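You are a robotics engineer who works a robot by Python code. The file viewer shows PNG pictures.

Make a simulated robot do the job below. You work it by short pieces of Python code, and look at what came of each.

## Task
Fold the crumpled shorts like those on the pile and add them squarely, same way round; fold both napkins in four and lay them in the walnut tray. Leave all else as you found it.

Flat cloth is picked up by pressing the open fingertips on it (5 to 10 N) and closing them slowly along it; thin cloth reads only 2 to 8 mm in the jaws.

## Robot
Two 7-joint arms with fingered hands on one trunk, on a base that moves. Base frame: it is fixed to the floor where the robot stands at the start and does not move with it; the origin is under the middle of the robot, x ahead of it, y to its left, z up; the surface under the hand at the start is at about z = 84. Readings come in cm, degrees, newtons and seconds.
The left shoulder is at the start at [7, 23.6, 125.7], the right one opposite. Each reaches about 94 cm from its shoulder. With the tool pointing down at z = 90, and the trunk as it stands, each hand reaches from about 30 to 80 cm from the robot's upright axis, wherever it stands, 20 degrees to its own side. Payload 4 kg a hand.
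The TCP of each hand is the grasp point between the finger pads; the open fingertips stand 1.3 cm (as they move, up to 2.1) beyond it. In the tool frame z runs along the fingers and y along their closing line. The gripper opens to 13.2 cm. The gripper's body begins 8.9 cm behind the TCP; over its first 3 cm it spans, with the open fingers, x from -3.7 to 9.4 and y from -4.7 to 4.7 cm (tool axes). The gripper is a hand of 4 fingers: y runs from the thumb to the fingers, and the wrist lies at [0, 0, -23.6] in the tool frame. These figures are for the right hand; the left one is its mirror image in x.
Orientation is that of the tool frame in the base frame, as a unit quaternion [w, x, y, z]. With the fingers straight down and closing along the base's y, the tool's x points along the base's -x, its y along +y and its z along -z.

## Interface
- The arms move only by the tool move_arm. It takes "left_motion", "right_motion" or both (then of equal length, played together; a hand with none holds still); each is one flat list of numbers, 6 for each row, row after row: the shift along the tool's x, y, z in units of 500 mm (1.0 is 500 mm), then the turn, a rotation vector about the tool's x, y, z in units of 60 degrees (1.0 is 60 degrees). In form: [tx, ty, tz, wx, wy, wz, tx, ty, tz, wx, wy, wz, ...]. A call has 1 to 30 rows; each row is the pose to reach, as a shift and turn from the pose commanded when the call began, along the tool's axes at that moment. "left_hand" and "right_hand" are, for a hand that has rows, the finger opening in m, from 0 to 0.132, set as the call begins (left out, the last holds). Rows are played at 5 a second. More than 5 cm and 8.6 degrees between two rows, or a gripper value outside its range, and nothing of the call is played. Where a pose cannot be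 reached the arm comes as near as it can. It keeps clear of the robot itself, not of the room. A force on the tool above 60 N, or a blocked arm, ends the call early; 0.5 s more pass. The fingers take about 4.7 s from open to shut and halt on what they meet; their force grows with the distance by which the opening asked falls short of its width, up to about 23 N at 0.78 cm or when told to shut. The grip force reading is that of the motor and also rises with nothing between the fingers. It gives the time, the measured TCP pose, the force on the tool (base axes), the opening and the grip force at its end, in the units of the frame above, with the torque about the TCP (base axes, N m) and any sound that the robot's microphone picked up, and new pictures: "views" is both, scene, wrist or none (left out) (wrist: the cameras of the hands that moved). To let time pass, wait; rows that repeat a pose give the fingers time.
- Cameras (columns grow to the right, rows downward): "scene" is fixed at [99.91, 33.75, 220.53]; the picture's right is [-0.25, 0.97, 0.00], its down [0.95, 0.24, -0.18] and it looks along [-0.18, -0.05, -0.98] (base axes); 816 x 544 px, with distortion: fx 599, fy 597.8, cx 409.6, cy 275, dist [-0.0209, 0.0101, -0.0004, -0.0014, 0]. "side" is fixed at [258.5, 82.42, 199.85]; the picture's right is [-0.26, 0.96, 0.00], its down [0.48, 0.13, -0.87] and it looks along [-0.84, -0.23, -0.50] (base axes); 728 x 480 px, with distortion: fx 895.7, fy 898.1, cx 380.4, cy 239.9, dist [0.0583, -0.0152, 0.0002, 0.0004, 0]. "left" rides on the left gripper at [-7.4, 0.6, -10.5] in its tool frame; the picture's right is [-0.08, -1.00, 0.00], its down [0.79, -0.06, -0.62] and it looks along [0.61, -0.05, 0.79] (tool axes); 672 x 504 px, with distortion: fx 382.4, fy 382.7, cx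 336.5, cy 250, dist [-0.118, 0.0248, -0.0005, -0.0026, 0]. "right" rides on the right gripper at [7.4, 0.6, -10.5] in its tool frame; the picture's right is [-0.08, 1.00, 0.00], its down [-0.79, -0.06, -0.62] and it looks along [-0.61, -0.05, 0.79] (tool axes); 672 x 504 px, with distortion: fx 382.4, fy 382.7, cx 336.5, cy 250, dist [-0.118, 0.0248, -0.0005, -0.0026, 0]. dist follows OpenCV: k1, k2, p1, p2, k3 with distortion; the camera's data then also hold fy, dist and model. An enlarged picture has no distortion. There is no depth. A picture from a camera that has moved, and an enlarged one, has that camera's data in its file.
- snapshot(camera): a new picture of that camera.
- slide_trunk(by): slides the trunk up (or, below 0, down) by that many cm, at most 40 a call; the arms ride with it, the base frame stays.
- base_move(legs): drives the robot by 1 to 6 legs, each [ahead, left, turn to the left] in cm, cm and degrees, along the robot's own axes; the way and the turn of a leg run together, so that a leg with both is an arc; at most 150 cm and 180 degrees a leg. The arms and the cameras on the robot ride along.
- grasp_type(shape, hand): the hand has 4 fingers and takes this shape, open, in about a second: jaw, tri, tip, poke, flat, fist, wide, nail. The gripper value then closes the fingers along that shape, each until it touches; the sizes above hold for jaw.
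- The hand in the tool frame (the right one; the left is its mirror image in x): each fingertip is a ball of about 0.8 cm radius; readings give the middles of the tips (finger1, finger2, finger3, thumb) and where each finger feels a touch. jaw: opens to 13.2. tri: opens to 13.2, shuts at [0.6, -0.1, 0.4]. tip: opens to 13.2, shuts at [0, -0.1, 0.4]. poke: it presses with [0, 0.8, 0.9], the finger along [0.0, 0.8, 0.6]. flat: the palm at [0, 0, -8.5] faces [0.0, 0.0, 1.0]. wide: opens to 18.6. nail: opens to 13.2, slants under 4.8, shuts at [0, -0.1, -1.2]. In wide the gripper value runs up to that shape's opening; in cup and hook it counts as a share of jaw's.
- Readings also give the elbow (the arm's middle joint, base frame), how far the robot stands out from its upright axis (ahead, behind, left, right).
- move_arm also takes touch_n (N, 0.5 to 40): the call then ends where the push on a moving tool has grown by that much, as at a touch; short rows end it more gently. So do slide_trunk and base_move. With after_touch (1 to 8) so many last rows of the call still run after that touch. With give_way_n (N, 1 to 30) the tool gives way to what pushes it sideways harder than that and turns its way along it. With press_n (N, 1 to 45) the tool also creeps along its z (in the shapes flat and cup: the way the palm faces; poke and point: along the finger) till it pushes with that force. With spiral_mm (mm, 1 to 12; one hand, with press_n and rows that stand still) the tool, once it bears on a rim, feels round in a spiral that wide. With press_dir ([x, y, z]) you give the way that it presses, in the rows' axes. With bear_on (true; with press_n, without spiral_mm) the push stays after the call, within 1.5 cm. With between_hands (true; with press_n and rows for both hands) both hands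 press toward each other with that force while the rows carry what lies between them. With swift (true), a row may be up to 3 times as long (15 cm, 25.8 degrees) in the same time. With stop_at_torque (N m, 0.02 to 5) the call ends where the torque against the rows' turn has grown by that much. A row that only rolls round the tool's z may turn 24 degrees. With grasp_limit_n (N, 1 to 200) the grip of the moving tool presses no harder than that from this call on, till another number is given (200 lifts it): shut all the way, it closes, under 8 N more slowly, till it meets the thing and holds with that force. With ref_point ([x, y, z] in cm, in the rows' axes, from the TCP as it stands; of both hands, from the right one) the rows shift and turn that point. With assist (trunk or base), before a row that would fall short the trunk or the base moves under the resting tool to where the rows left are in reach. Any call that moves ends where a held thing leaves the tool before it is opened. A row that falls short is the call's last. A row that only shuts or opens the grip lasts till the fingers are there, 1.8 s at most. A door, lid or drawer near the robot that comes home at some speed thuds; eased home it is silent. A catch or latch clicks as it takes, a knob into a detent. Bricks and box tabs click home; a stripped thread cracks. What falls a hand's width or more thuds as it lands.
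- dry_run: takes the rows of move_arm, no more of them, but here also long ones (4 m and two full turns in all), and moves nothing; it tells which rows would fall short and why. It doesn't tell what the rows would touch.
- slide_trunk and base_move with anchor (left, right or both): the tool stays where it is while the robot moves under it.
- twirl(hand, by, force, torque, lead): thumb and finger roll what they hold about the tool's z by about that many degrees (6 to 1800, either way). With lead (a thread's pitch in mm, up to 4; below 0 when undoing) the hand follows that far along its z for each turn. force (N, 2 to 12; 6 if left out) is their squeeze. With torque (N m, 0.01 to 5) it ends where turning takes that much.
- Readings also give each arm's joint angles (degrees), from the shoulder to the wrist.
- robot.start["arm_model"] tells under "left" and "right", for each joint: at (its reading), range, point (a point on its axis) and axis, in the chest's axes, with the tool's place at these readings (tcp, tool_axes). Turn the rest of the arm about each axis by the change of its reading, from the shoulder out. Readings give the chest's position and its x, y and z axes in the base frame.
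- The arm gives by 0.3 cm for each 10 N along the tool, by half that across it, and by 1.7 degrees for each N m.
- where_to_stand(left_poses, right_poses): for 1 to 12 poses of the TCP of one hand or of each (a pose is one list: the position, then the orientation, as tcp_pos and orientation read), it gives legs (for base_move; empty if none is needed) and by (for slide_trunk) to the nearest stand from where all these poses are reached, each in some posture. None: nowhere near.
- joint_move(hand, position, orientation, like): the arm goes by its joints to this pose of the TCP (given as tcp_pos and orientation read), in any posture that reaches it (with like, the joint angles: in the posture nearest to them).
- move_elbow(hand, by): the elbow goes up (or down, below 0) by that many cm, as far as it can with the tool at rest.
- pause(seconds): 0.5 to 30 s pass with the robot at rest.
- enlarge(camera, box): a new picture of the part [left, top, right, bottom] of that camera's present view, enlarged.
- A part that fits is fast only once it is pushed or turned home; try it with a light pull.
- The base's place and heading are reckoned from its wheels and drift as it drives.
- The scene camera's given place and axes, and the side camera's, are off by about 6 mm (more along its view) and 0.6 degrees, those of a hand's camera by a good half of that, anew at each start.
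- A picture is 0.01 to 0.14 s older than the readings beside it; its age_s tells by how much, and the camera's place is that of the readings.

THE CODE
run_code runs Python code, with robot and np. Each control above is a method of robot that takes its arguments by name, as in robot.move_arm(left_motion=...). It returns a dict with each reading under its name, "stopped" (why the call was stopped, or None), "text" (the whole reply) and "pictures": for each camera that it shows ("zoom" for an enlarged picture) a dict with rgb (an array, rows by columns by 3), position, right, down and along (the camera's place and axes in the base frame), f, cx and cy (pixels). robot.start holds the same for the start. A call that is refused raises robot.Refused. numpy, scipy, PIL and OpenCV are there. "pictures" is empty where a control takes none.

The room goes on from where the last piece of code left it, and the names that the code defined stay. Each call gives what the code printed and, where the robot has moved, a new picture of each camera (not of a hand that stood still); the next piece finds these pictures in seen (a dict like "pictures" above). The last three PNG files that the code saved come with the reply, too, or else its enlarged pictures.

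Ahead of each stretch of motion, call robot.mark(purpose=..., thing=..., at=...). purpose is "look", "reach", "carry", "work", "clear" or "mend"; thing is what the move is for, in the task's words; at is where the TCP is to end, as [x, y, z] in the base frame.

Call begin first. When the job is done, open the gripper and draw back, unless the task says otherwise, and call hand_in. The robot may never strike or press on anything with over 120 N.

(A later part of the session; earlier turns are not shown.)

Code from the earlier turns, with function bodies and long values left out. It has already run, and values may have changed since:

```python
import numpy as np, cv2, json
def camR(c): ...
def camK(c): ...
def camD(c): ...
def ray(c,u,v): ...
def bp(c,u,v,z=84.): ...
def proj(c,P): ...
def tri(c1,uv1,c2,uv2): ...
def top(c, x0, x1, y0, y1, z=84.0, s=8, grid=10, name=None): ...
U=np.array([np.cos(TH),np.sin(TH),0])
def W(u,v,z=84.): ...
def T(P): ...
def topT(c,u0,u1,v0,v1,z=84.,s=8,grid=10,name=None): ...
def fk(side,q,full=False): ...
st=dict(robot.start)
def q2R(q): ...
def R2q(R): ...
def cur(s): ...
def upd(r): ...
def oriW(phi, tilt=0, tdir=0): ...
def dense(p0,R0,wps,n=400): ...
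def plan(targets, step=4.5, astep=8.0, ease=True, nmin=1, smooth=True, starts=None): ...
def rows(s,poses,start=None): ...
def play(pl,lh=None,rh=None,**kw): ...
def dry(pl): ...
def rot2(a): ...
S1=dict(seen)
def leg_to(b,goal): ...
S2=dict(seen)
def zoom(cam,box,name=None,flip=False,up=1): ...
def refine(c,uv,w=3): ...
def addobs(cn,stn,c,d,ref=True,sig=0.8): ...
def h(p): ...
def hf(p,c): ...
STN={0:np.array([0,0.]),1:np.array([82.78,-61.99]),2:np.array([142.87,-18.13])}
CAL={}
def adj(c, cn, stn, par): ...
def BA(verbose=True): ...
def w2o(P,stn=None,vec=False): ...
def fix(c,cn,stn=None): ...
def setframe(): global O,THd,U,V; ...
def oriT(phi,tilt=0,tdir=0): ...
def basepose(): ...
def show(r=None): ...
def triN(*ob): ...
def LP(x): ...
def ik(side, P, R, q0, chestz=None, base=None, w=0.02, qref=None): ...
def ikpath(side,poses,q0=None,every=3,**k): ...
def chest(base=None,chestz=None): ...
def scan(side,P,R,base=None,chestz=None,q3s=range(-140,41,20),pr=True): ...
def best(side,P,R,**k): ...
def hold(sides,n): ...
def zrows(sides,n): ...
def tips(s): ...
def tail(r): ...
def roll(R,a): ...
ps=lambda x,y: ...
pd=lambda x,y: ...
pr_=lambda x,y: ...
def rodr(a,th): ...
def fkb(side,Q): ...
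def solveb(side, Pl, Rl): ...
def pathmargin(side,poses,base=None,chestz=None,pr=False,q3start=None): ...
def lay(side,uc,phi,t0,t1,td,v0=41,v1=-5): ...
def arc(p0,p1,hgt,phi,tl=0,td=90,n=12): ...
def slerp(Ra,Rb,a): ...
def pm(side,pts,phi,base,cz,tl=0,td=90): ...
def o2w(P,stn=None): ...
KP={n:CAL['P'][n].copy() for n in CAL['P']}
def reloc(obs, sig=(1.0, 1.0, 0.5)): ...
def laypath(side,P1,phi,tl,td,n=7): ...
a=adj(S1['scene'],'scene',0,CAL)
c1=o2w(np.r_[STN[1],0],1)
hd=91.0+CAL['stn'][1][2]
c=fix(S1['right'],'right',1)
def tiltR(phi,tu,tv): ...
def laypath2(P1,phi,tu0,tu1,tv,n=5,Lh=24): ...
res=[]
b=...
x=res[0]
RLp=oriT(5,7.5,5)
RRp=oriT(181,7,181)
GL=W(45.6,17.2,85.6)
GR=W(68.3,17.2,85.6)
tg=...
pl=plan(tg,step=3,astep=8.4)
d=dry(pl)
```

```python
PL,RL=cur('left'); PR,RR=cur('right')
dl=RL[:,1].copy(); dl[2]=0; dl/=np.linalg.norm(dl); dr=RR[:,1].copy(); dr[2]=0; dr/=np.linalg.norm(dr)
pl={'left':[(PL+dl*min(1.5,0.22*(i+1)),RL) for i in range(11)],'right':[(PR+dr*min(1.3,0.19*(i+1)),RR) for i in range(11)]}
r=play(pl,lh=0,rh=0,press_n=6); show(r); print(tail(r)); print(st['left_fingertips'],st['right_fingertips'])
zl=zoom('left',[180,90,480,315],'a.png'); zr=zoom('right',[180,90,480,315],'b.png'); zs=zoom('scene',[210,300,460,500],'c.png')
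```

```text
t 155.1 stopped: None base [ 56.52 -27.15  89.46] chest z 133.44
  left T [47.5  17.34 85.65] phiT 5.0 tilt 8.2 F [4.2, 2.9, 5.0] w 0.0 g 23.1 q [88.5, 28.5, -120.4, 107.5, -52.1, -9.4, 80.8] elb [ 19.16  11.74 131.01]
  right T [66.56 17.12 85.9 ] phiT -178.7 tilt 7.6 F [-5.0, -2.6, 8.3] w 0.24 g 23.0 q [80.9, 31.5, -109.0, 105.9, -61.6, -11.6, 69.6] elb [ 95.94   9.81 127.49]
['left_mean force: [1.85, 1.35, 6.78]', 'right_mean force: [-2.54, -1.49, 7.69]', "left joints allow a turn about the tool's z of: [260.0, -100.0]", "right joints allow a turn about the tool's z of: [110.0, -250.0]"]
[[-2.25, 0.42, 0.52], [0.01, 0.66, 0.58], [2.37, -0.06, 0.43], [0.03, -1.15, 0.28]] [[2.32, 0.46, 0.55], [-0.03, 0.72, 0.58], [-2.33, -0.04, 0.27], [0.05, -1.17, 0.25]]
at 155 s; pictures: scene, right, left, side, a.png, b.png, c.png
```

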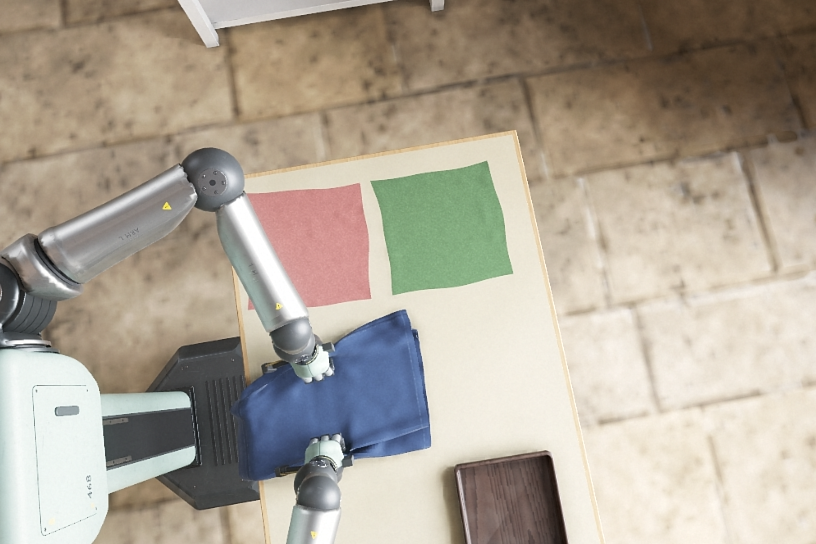

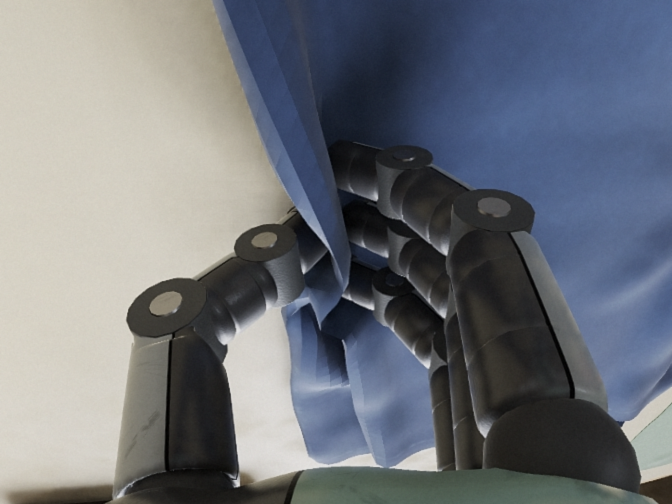

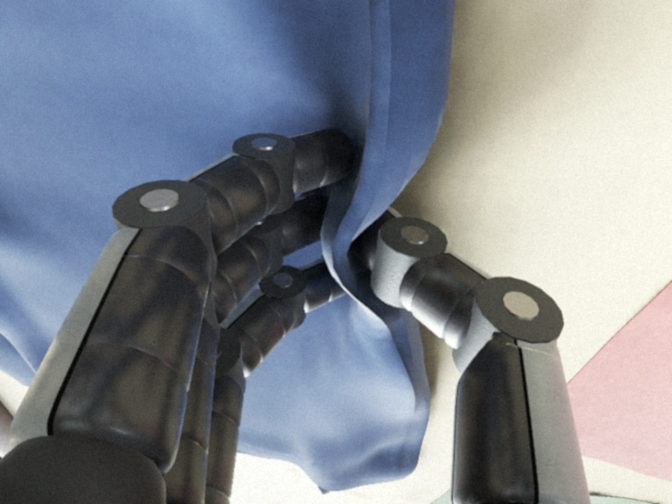

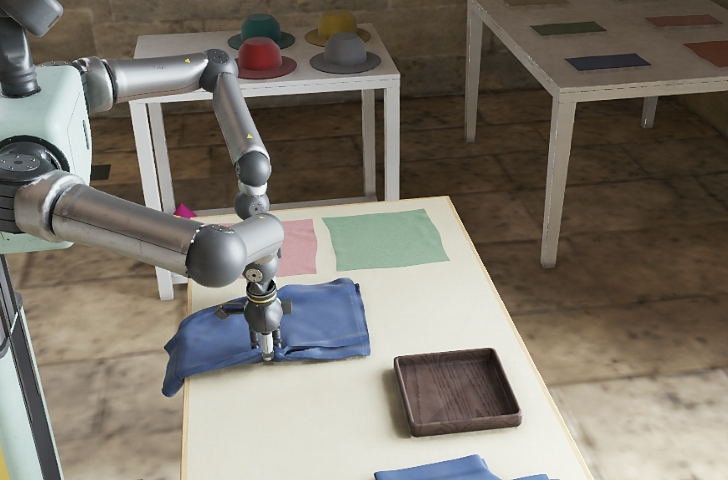

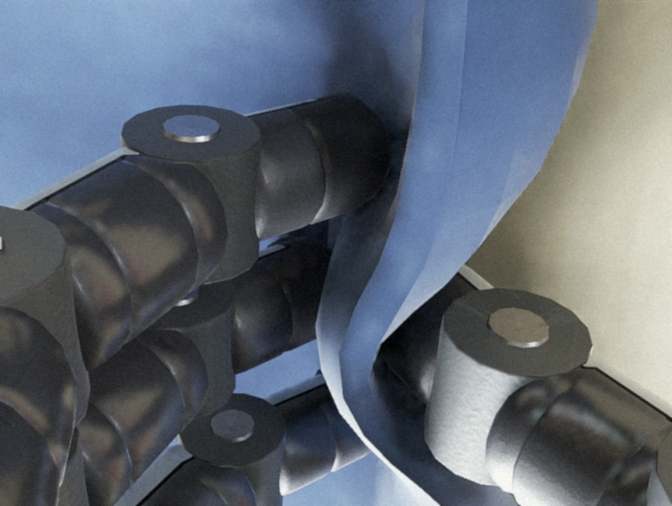

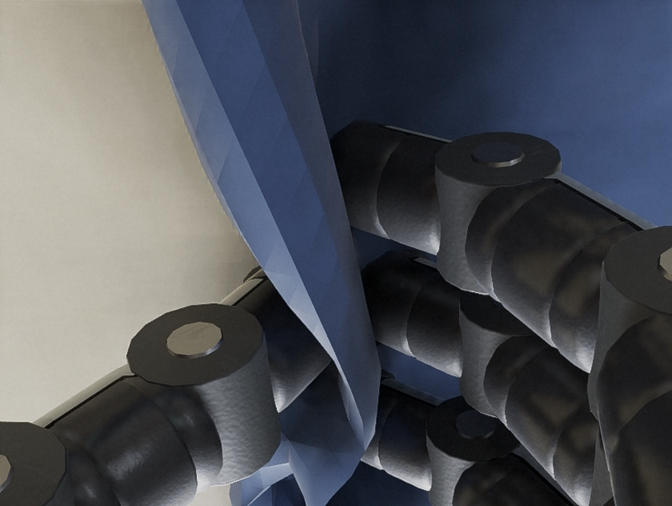

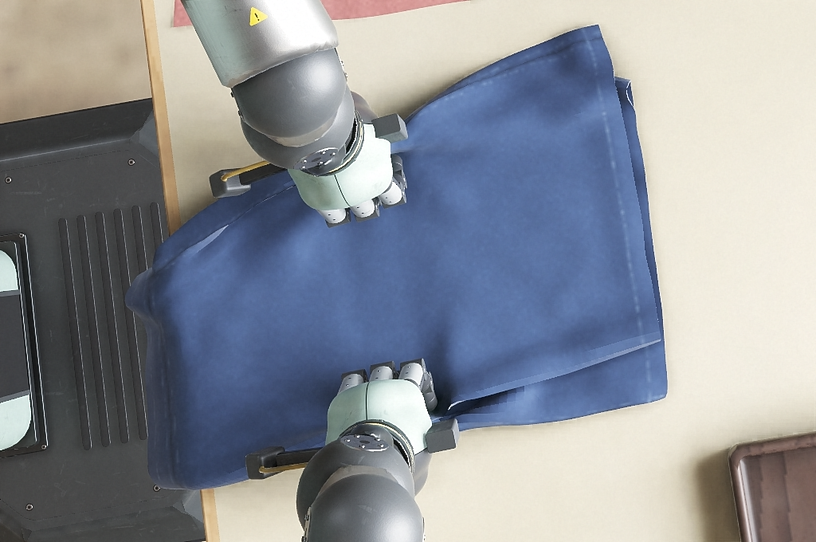

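```python
robot.mark(purpose='work',thing='shorts: lift at the middle to fold them across',at=LP(W(66.5,17.2,116)))
tg={'left':[(W(47.8,17.3,90),oriT(4,9,4)),(W(47.8,17.5,116),oriT(2,12,2))],'right':[(W(66.35,17.2,90),oriT(181,9,181)),(W(66.35,17.5,116),oriT(181,12,181))]}
pl=plan(tg,step=2.6); d=dry(pl)
if 'every row' in d['text']:
    r=play(pl); show(r); print(tail(r))
    zd=zoom('side',[170,170,350,350],'a.png',up=2); zs=zoom('scene',[190,300,400,500],'b.png')
```

```text
13 rows; every row is in reach
left fingertips at the last pose, as now bent (base frame): [[104.8, 9.7, 115.3], [104.1, 11.9, 115.3], [102.3, 13.6, 115.3], [102.4, 11.1, 115.2]]
right fingertips at the last pose, as now bent (base frame): [[120.9, 17.2, 115.2], [119.6, 19.1, 115.2], [119.3, 21.5, 115.3], [121.3, 20.0, 115.2]]
t 158.5 stopped: None base [ 56.52 -27.15  89.46] chest z 133.39
  left T [ 47.73  17.62 115.7 ] phiT 2.2 tilt 11.6 F [1.1, 0.2, -1.3] w 0.0 g 22.9 q [119.9, 37.2, -101.9, 120.1, -71.2, 24.3, 89.6] elb [ 14.68   6.02 147.6 ]
  right T [ 66.38  17.57 115.58] phiT -179.4 tilt 11.4 F [-1.5, -0.9, -1.3] w 0.14 g 22.4 q [121.5, 37.0, -104.6, 119.4, -69.5, 25.6, 85.0] elb [ 98.79   4.82 148.21]
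["left joints allow a turn about the tool's z of: [270.0, -80.0]", "right joints allow a turn about the tool's z of: [90.0, -260.0]"]
at 159 s; pictures: scene, right, left, side, a.png, b.png
```

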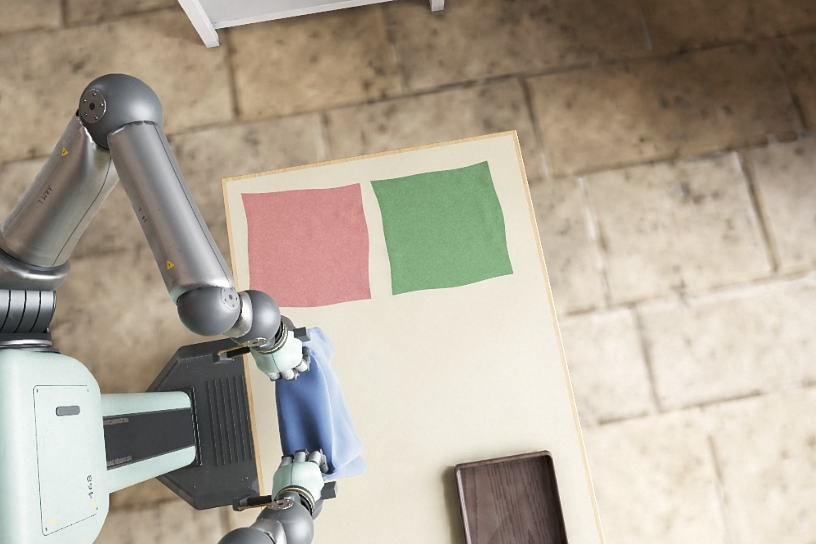

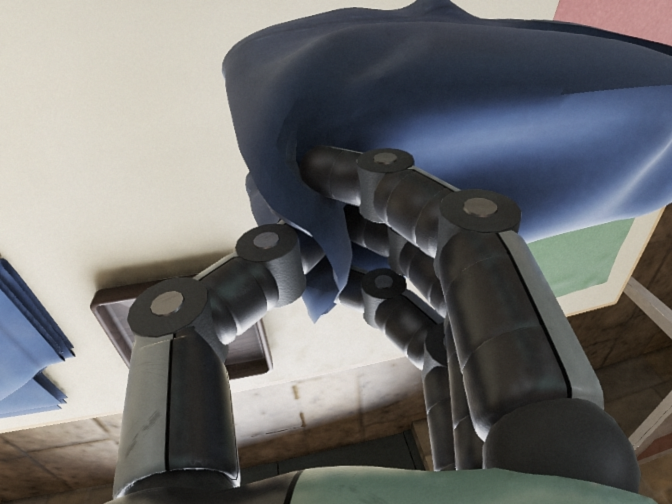

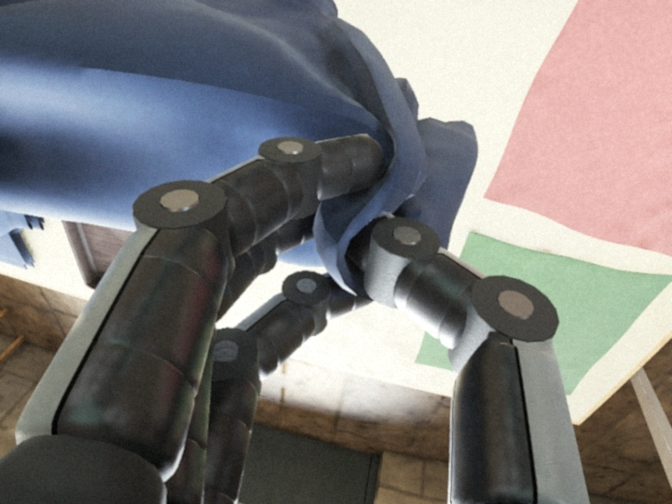

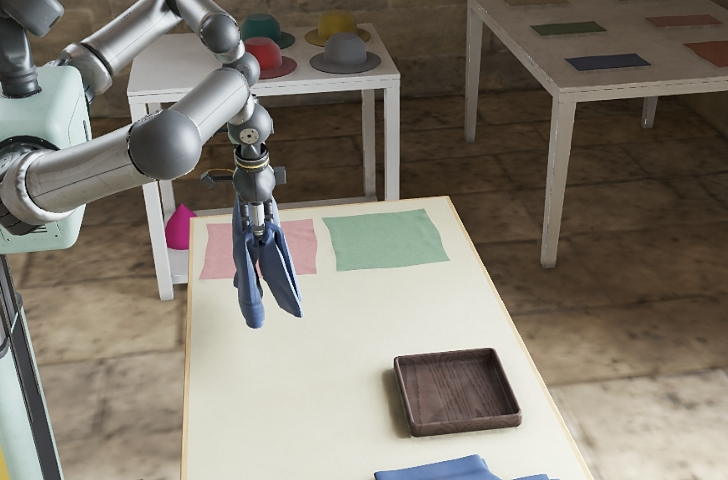

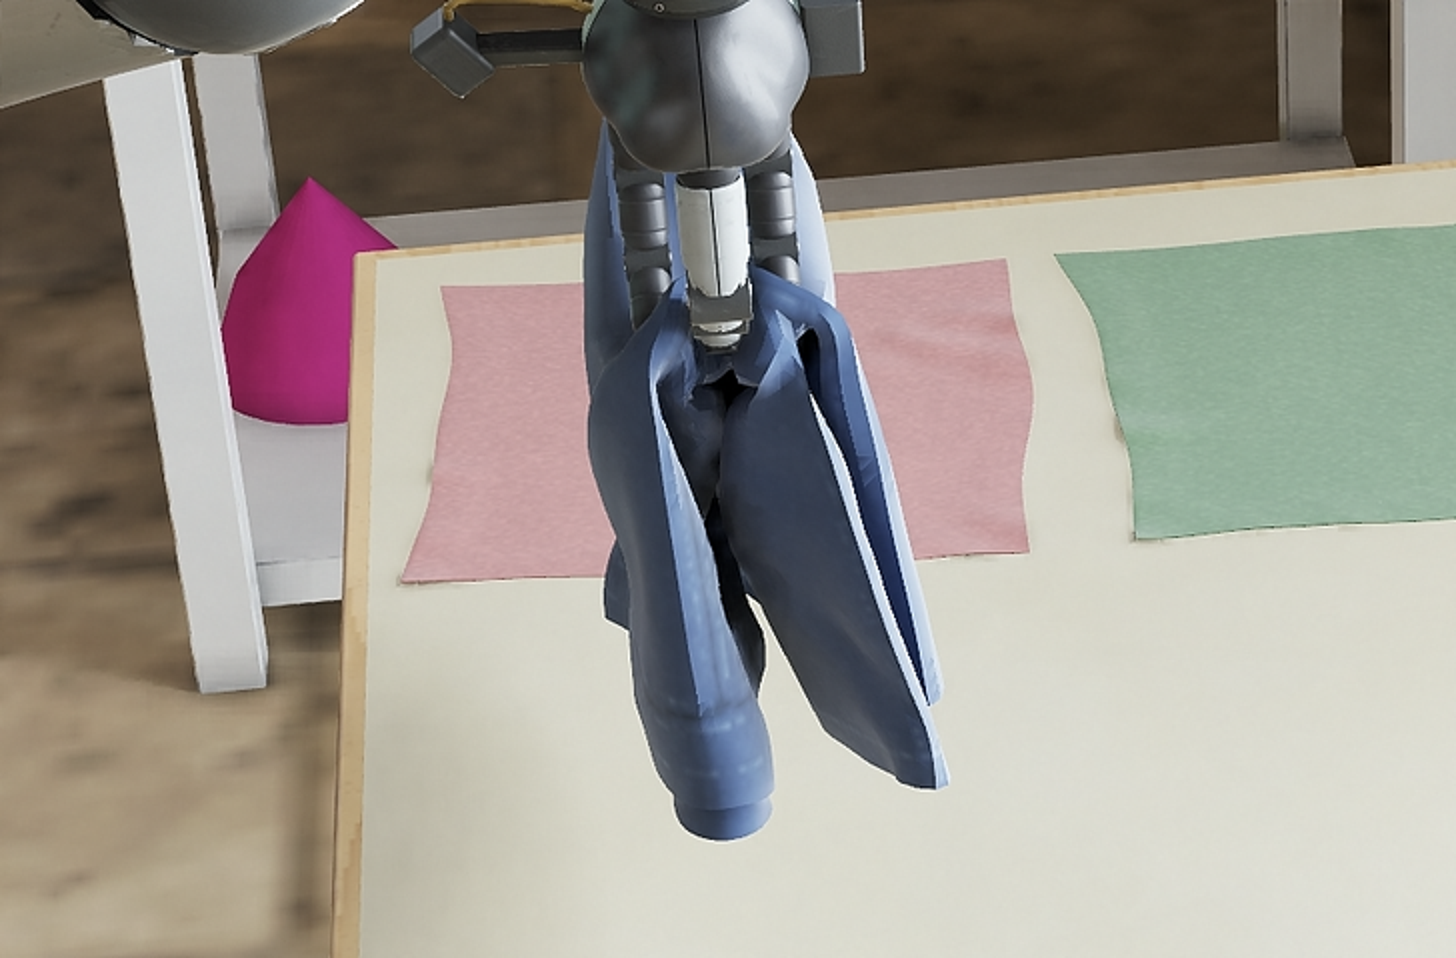

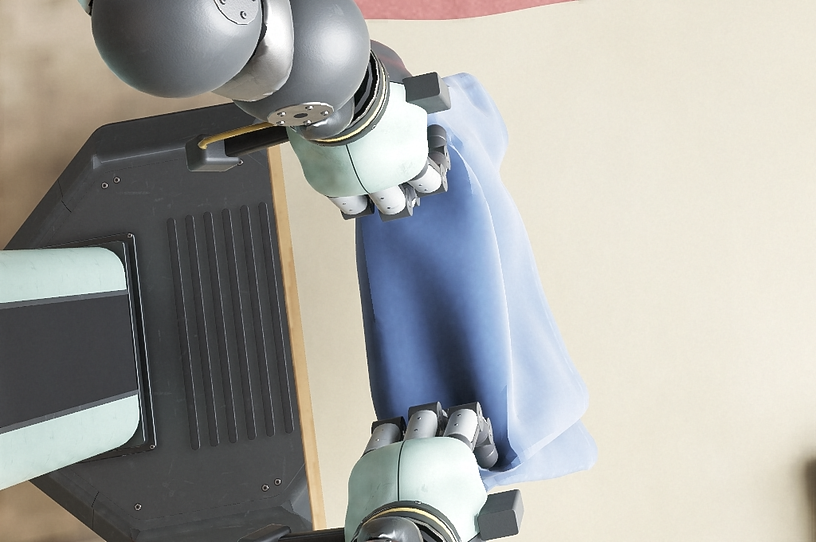

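```python
zd=zoom('side',[170,170,350,350],'a.png'); zs=zoom('scene',[190,300,400,500],'b.png'); zl=zoom('left',[300,0,520,260],'c.png')
print(zd['rgb'].shape,zs['rgb'].shape)
```

```text
(479, 728, 3) (542, 816, 3)
at 163 s; pictures: a.png, b.png, c.png
```

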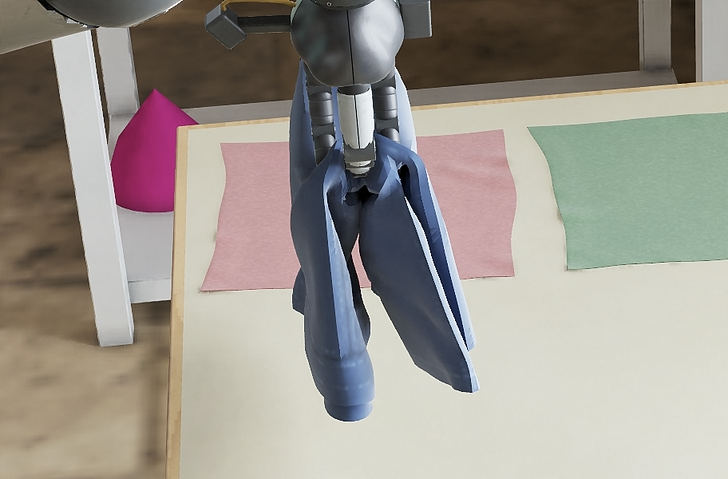

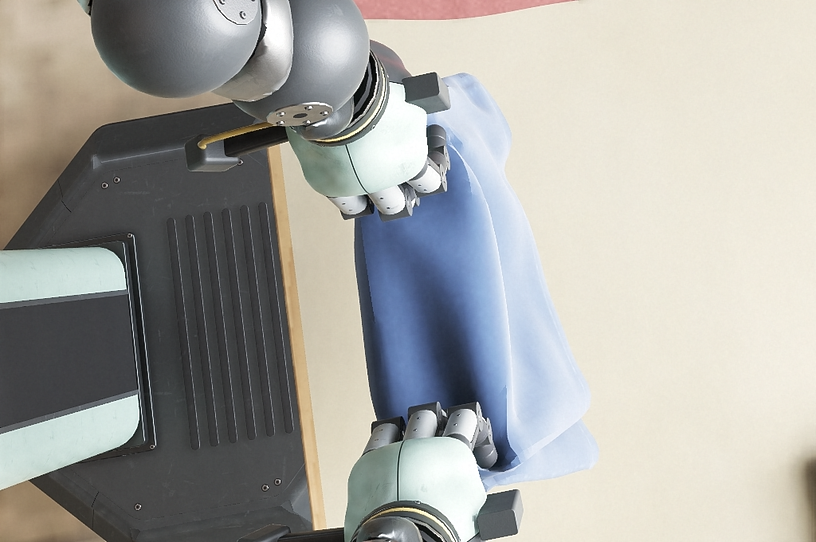

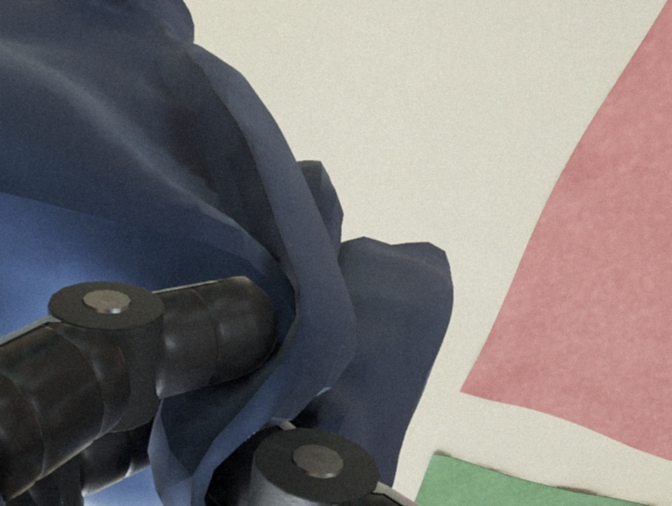

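```python
fs,fd,fl=fix(zs,'scene'),fix(zd,'side'),fix(zl,'left')
print('low leg inner',triN((fs,(597,460)),(fd,(478,390))))
print('top leg inner',triN((fs,(591,402)),(fd,(474,346))))
for uu in (68,70,72): 
    d=ray(fd,350,420); o=fd['position']; t=(W(uu,0)-o)@U/(d@U); print('waist bottom',T(o+t*d))
for p in ((447,252),(320,162),(190,30)): print('outer',[T(bp(fl,*p,z=zz)) for zz in (91,94)])
print('outer scene',T(bp(fs,470,75,z=94)),T(bp(fs,510,130,z=94)))
```

```text
low leg inner (array([70.72, 24.45, 96.53]), array([0.06, 0.06]))
top leg inner (array([66.45, 24.7 , 97.67]), array([0.03, 0.03]))
waist bottom [68.   14.8  93.06]
waist bottom [70.   14.8  94.47]
waist bottom [72.   14.8  95.88]
outer [array([39.98, 20.78, 91.  ]), array([40.56, 19.88, 94.  ])]
outer [array([46.83, 17.87, 91.  ]), array([46.82, 17.21, 94.  ])]
outer [array([53.5 , 13.63, 91.  ]), array([52.91, 13.34, 94.  ])]
outer scene [40.66 18.96 94.  ] [45.45 21.41 94.  ]
at 163 s; pictures: none, as the robot has not moved
```

```python
PATH=[(-24,23),(-16,17.5),(-10,11.5),(-4,4.5),(0,0)]
def laypath3(P1,phi,tu0,tu1,tv0,tv1):
    return [(W(P1[0]+du,P1[1]+du*0.06,P1[2]+dz),tiltR(phi,tu0+(tu1-tu0)*a,tv0+(tv1-tv0)*a)) for (du,dz),a in zip(PATH,np.linspace(0,1,5))]
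res=[]
for bu,bv in ((104,-9),(107,-12),(110,-17)):
    for bh in (50,58,66,74):
      for cz in (121,127,133.4):
        b=(bu,bv,bh)
        for tv1 in (8,18):
          for tu1 in (-12,0):
            ml=pathmargin('left',laypath3((129.5,58.3,88.6),-86,-32,tu1,0,tv1),b,cz)
            if ml<5: continue
            mr=pathmargin('right',laypath3((130.7,39.8,88.6),94,-32,-12,15,20),b,cz)
            res.append((round(min(ml,mr)),round(ml),round(mr),b,cz,tu1,tv1))
res.sort(reverse=True)
for x in res[:25]: print(x)
```

```text
at 163 s; pictures: none, as the robot has not moved
```

```python
for tu0,tv0 in ((-32,0),(-32,20),(-20,20),(-20,30)):
    print(tu0,tv0,pathmargin('left',laypath3((129.5,58.3,88.6),-86,tu0,0,tv0,18),(107,-12,64),127,pr=True))
```

```text
[105.  57. 112.] [ 111.    0. -145.   37. -107.   34.  -50.] m -23 [105.  34. 137.]
    [113.  57. 106.] [ 110.   -4. -145.   41.  -92.   39.  -33.] m -8 [107.  33. 136.]
    [119.  58. 100.] [ 108.   -2. -140.   49.  -77.   33.  -16.] m 7 [107.  33. 135.]
    [126.  58.  93.] [  98.   -2. -130.   45.  -70.   19.  -11.] m 14 [108.  34. 130.]
    [130.  58.  89.] [  94.    1. -125.   49.  -61.    8.   -6.] m 22 [106.  35. 128.]
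-32 0 -22.64125291528461
    [105.  57. 112.] [ 128.    7. -145.   81.  -83.   22.   -9.] m 1 [100.  32. 147.]
    [113.  57. 106.] [ 119.    4. -140.   72.  -79.   22.   -6.] m 5 [103.  33. 142.]
    [119.  58. 100.] [ 111.    2. -135.   64.  -74.   17.   -3.] m 10 [104.  34. 138.]
    [126.  58.  93.] [ 101.    0. -130.   54.  -68.   12.   -4.] m 16 [106.  35. 132.]
    [130.  58.  89.] [  94.    1. -125.   49.  -61.    8.   -6.] m 22 [106.  35. 128.]
-32 20 0.6988878161754428
    [105.  57. 112.] [ 132.   19. -140.   89.  -77.   18.   -5.] m 7 [ 93.  32. 148.]
    [113.  57. 106.] [ 122.   13. -135.   80.  -74.   17.   -2.] m 10 [ 97.  34. 144.]
    [119.  58. 100.] [ 112.    9. -130.   71.  -71.   12.   -2.] m 13 [101.  36. 138.]
    [126.  58.  93.] [ 102.    3. -130.   59.  -64.   11.   -2.] m 17 [105.  35. 133.]
    [130.  58.  89.] [  94.    1. -125.   49.  -61.    8.   -6.] m 22 [106.  35. 128.]
-20 20 6.5709142362043025
    [105.  57. 112.] [ 134.   19. -140.   99.  -76.    7.    4.] m 7 [ 92.  32. 149.]
    [113.  57. 106.] [ 123.   13. -135.   88.  -73.    8.    5.] m 11 [ 97.  34. 144.]
    [119.  58. 100.] [ 113.   10. -130.   76.  -71.    6.    3.] m 13 [100.  36. 139.]
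    [126.  58.  93.] [ 103.    4. -130.   62.  -64.    8.    1.] m 17 [104.  35. 133.]
    [130.  58.  89.] [  94.    1. -125.   49.  -61.    8.   -6.] m 22 [106.  35. 128.]
-20 30 7.0
at 163 s; pictures: none, as the robot has not moved
```

```python
res=[]
for bu,bv in ((104,-9),(107,-12),(110,-17)):
    for bh in (56,64,72,80):
      for cz in (127,133.4,138):
        b=(bu,bv,bh)
        for tv1 in (8,16):
          for tu1 in (-8,0):
            ml=pathmargin('left',laypath3((129.5,58.3,88.6),-86,-10,tu1,12,tv1),b,cz)
            if ml<6: continue
            mr=pathmargin('right',laypath3((130.7,39.8,88.6),94,-35,-12,15,20),b,cz)
            res.append((round(min(ml,mr)),round(ml),round(mr),b,cz,tu1,tv1))
res.sort(reverse=True)
for x in res[:25]: print(x)
```

```text
(12, 12, 22, (104, -9, 64), 133.4, 0, 16)
(11, 11, 22, (107, -12, 64), 133.4, 0, 16)
(10, 10, 27, (104, -9, 56), 138, 0, 16)
(10, 10, 27, (104, -9, 56), 138, 0, 8)
(9, 9, 20, (107, -12, 56), 138, 0, 16)
(9, 9, 20, (107, -12, 56), 138, 0, 8)
(9, 9, 18, (104, -9, 64), 127, 0, 16)
(9, 9, 18, (104, -9, 64), 127, 0, 8)
(9, 9, 10, (110, -17, 56), 138, 0, 16)
(7, 7, 27, (107, -12, 64), 138, 0, 16)
(7, 7, 27, (104, -9, 56), 138, -8, 16)
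(7, 7, 25, (104, -9, 64), 138, 0, 16)
(7, 7, 25, (104, -9, 56), 133.4, 0, 16)
(7, 7, 25, (104, -9, 56), 133.4, 0, 8)
(7, 7, 25, (104, -9, 56), 133.4, -8, 16)
(7, 7, 21, (110, -17, 64), 127, 0, 16)
(7, 7, 21, (104, -9, 56), 127, 0, 16)
(7, 7, 21, (104, -9, 56), 127, 0, 8)
(7, 7, 21, (104, -9, 56), 127, -8, 16)
(7, 7, 21, (104, -9, 56), 127, -8, 8)
(7, 7, 20, (107, -12, 56), 138, -8, 16)
(7, 7, 20, (107, -12, 56), 133.4, 0, 16)
(7, 7, 20, (107, -12, 56), 133.4, 0, 8)
(7, 7, 20, (107, -12, 56), 133.4, -8, 16)
(7, 7, 19, (107, -12, 64), 127, 0, 16)
at 163 s; pictures: none, as the robot has not moved
```

```python
robot.mark(purpose='carry',thing='folded shorts to the pile',at=LP(W(130.7,39.8,88.6)))
lg=leg_to(basepose(),[105,-11.5,63]); print(lg)
r=upd(robot.base_move(legs=[lg])); show(r); print(tail(r))
```

```text
[26.977315868709816, -43.751214689885344, -26.46157390943074]
t 166.2 stopped: None base [106.53 -11.66  62.56] chest z 133.39
  left T [119.39  32.41 115.65] phiT -24.9 tilt 11.4 F [0.8, -0.5, -1.4] w 0.0 g 23.1 q [119.9, 37.2, -101.9, 120.3, -71.2, 24.2, 89.8] elb [ 84.62  37.15 147.59]
  right T [136.02  23.87 115.61] phiT 153.5 tilt 11.4 F [-1.6, -0.3, -1.0] w 0.12 g 23.3 q [121.6, 37.1, -104.5, 119.5, -69.6, 25.7, 84.9] elb [159.03  -2.23 148.2 ]
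[]
at 166 s; pictures: scene, right, left, side
```

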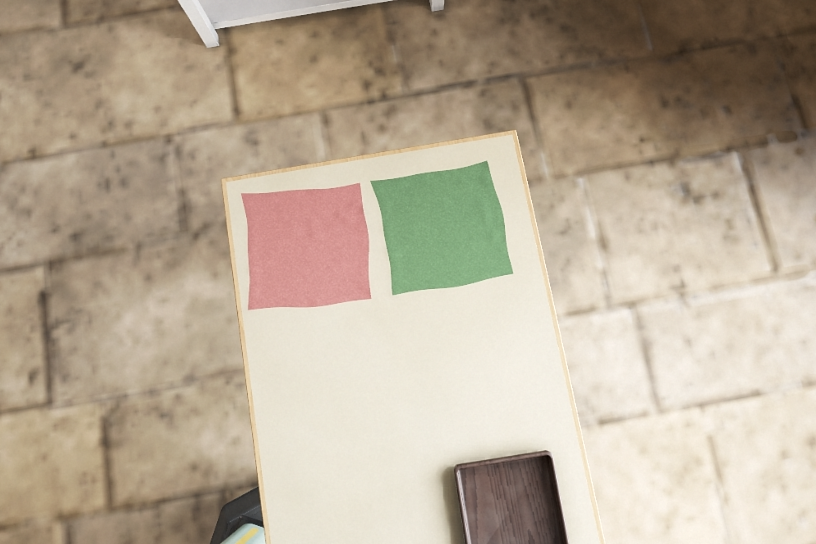

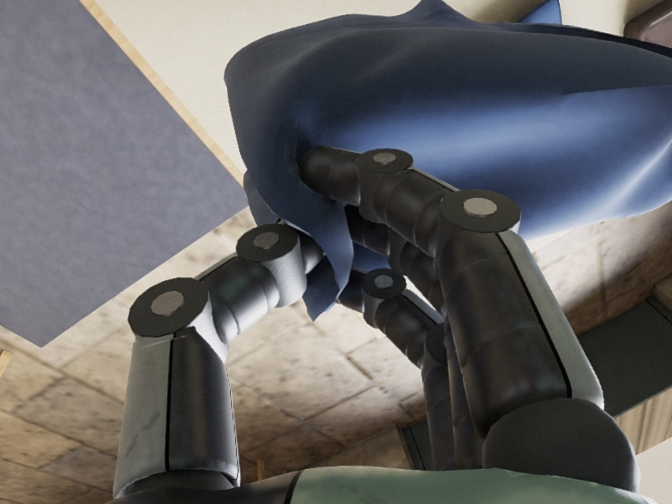

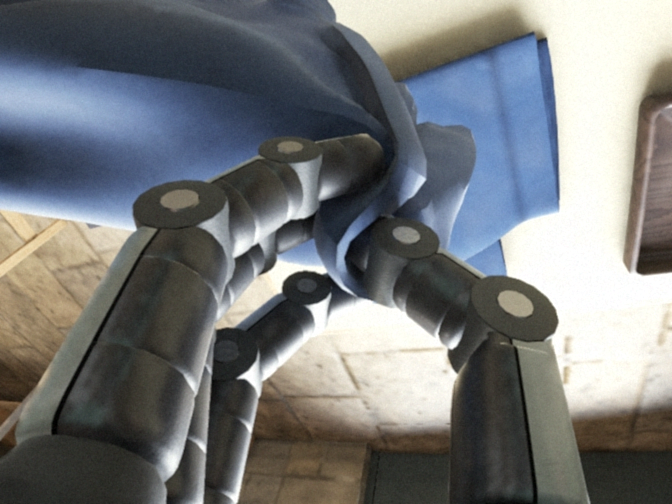

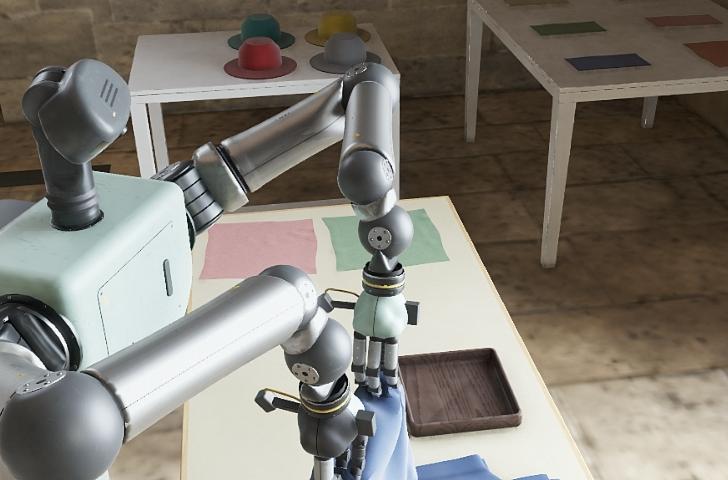

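```python
zl=zoom('left',[460,10,620,230],'a.png',up=2); cl=seen['left']
c=fix(zl,'left')
for n in ('pf1','pf2','pw1','pw2','pw3'): print(n,proj(c,w2o(KP[n]))[0]*2)
```

```text
pf1 [721.66 104.3 ]
pf2 [780.09 125.33]
pw1 [783.39 911.71]
pw2 [786.3  913.03]
pw3 [790.4  859.13]
at 169 s; pictures: a.png
```

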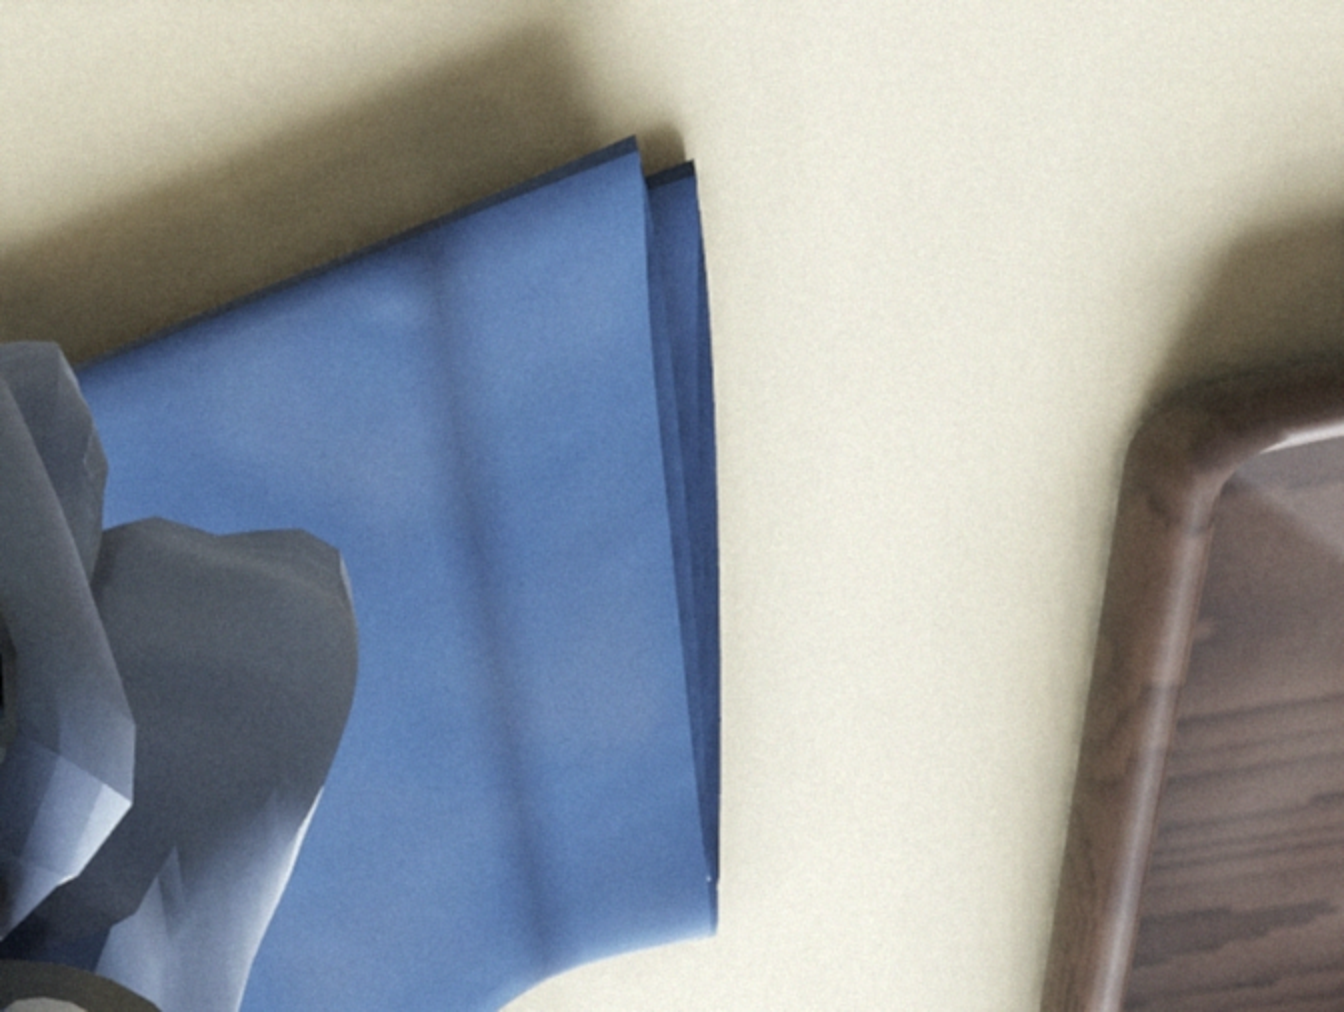

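```python
reloc([('left',zl,'pf1',h((636,141))),('left',zl,'pf2',h((694,164))),('left',zl,'pw1',h((714,933)))],sig=(2,2,1.0))
show()
c=fix(seen['right'],'right'); print('far table edge',T(bp(c,97,0,z=83.75)),T(bp(c,240,180,z=83.75)))
AX=np.array([np.cos(np.radians(4.2)),np.sin(np.radians(4.2))]); 
FR=np.array([130.0,39.7]); FL=FR+18.5*np.array([-AX[1],AX[0]])
def lp(F,du,z): return W(F[0]+AX[0]*du,F[1]+AX[1]*du,z)
RLs=tiltR(-86,-10,10); RRs=tiltR(94,-35,14)
PL,RL=cur('left'); PR,RR=cur('right')
SL=lp(FL,-25,112.5); SR=lp(FR,-25,112.5)
wl=[];wr=[]
m0=(PL+PR)/2; m1=(SL+SR)/2; a0=np.arctan2(*((PL-PR)[[1,0]])); a1=np.arctan2(*((SL-SR)[[1,0]]))
if a1-a0>np.pi: a1-=2*np.pi
if a1-a0<-np.pi: a1+=2*np.pi
for a in np.linspace(0,1,5)[1:]:
    m=m0+(m1-m0)*a; an=a0+(a1-a0)*a; dv=np.array([np.cos(an),np.sin(an),0])*(18.65-0.55*a)/2
    wl.append((m+dv,slerp(RL,RLs,a))); wr.append((m-dv,slerp(RR,RRs,a)))
pl=plan({'left':wl,'right':wr},step=2.6,astep=6); d=dry(pl)
PATH2=[(-25,112.5),(-22.5,108.3),(-16,104.5),(-10,99.3),(-4,93),(0,89.3)]
LL=[(lp(FL,du,z),tiltR(-86,-10+10*a,10+5*a)) for (du,z),a in zip(PATH2,np.linspace(0,1,6))]
LR=[(lp(FR,du,z),tiltR(94,-35+23*a**2,14+5*a)) for (du,z),a in zip(PATH2,np.linspace(0,1,6))]
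d=dry({'left':pl['left']+LL[1:],'right':pl['right']+LR[1:]})
```

```text
reloc change [-1.16 -0.75  0.23] res cm [ 0.02 -0.06  0.04  0.01 -0.05  0.07]
t 166.2 stopped: None base [105.15 -11.86  62.79] chest z 133.39
  left T [117.85  32.26 115.65] phiT -24.7 tilt 11.4 F [0.8, -0.5, -1.4] w 0.0 g 23.1 q [119.9, 37.2, -101.9, 120.3, -71.2, 24.2, 89.8] elb [ 83.05  36.87 147.59]
  right T [134.51  23.79 115.61] phiT 153.7 tilt 11.4 F [-1.6, -0.3, -1.0] w 0.12 g 23.3 q [121.6, 37.1, -104.5, 119.5, -69.6, 25.7, 84.9] elb [157.62  -2.22 148.2 ]
far table edge [144.69  10.06  83.75] [145.91  32.2   83.75]
14 rows; every row is in reach
left fingertips at the last pose, as now bent (base frame): [[136.7, 70.4, 112.7], [139.2, 70.3, 111.6], [140.3, 73.2, 112.4], [138.4, 71.9, 112.4]]
right fingertips at the last pose, as now bent (base frame): [[146.2, 53.9, 113.5], [147.1, 56.0, 112.2], [149.4, 56.1, 111.1], [148.0, 54.4, 112.0]]
19 rows; every row is in reach
left fingertips at the last pose, as now bent (base frame): [[158.4, 82.8, 89.2], [161.0, 82.9, 88.4], [162.1, 85.6, 89.8], [160.2, 84.3, 89.3]]
right fingertips at the last pose, as now bent (base frame): [[167.8, 65.9, 89.4], [169.1, 68.2, 89.0], [171.7, 68.2, 88.7], [170.1, 66.5, 88.8]]
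at 170 s; pictures: scene, side
```

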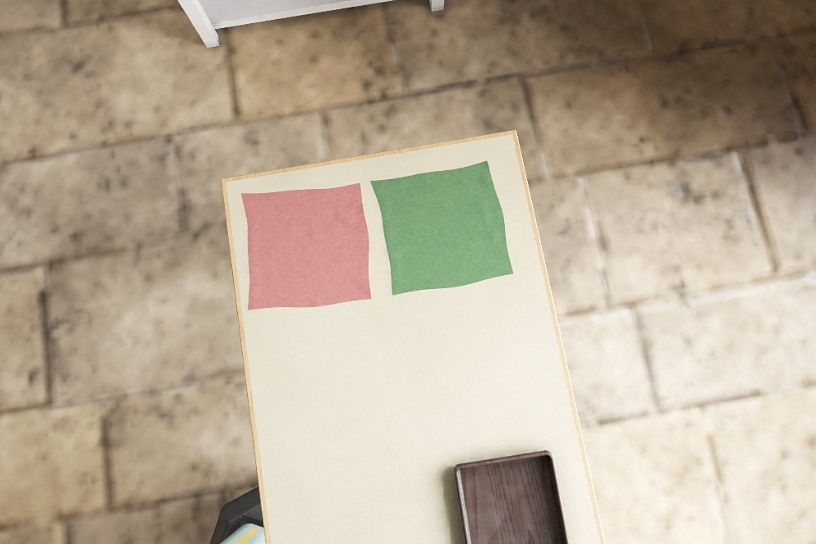

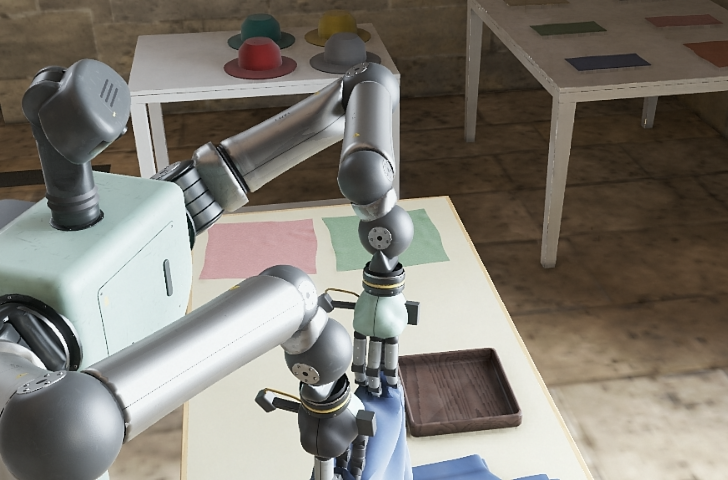

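```python
r=play(pl); show(r); print(tail(r))
```

```text
t 174.2 stopped: None base [105.15 -11.85  62.79] chest z 133.36
  left T [103.57  56.16 112.46] phiT -87.0 tilt 14.3 F [0.7, -1.1, -1.0] w 0.0 g 23.5 q [129.7, 29.5, -138.7, 92.4, -71.5, 20.9, -6.6] elb [ 85.74  35.04 151.51]
  right T [104.94  38.03 112.58] phiT 89.2 tilt 37.5 F [-1.1, 0.9, -0.9] w 0.07 g 22.9 q [97.3, 6.1, -90.8, 97.2, -51.2, 8.1, 154.7] elb [145.77  13.99 137.8 ]
["left joints allow a turn about the tool's z of: [160.0, -180.0]", "right joints allow a turn about the tool's z of: [30.0, -310.0]"]
at 174 s; pictures: scene, right, left, side
```

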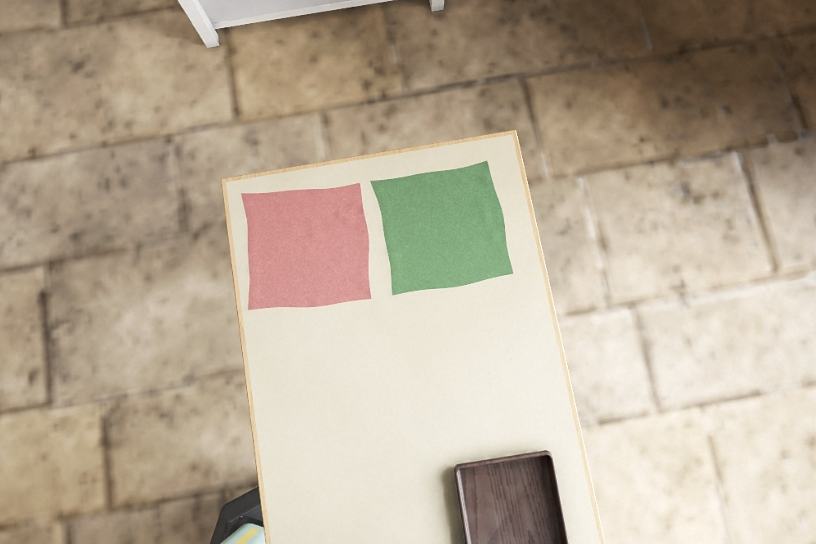

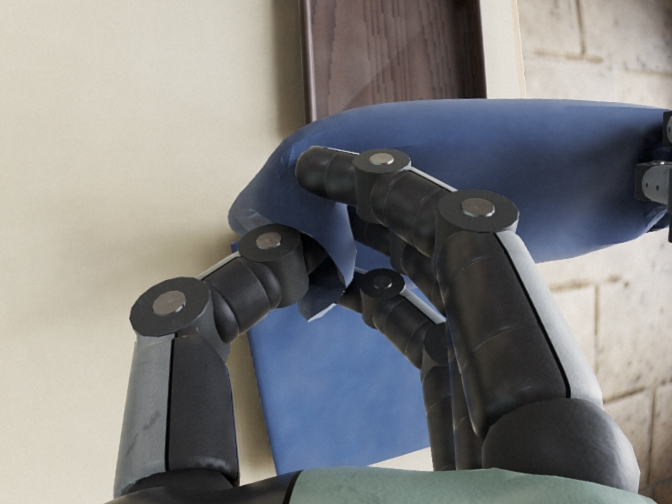

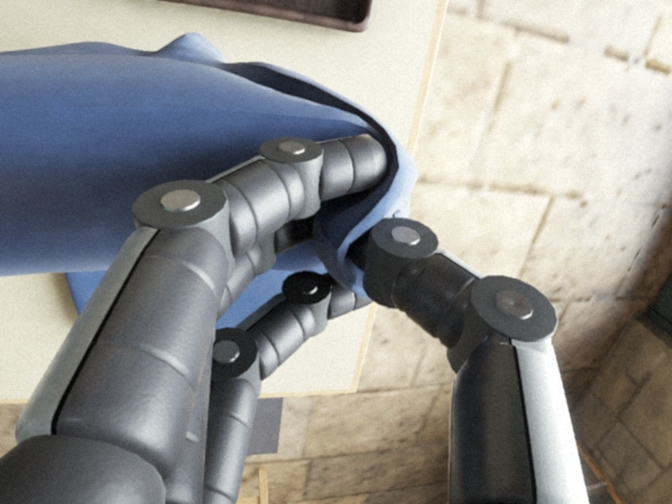

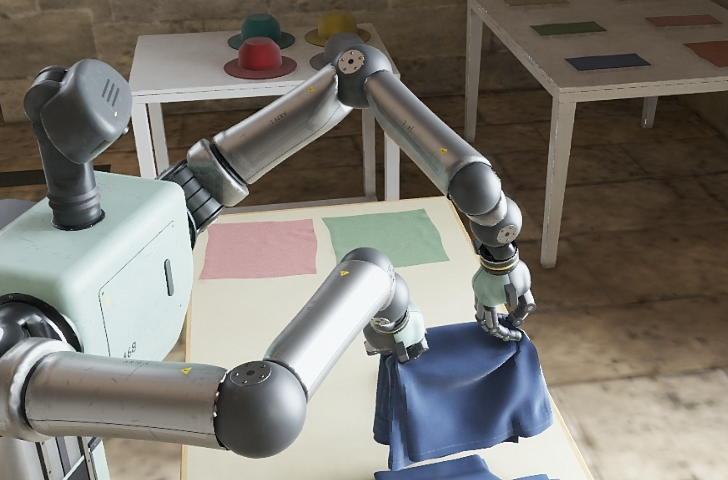

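```python
zd=zoom('side',[350,310,580,480],'a.png',up=2); fd=fix(zd,'side')
zr=zoom('right',[200,120,400,340],'b.png',up=2); fr=fix(zr,'right')
for n in ('pf1','pf2','pw1','ph1'): print(n,proj(fd,w2o(KP[n]))[0]*2,proj(fr,w2o(KP[n]))[0]*2)
c=fix(robot.snapshot(camera='left')['pictures']['left'],'left'); print('C11',T(bp(c,358,394,z=83.75)),'pc1',T(bp(c,82,322,z=86.2)))
c=fix(seen['right'],'right'); print('near edge',T(bp(c,249,337,z=86.2)),T(bp(c,277,470,z=86.2)))
```

```text
pf1 [224.79 927.45] [382.36 564.  ]
pf2 [250.56 928.9 ] [425.68 496.15]
pw1 [820.85 825.43] [1188.21  450.85]
ph1 [1271.02  954.28] [1628.94  692.34]
C11 [147.24  71.23  83.75] pc1 [129.28  34.5   86.2 ]
near edge [115.42  33.87  86.2 ] [130.69  35.14  86.2 ]
at 176 s; pictures: a.png, b.png
```

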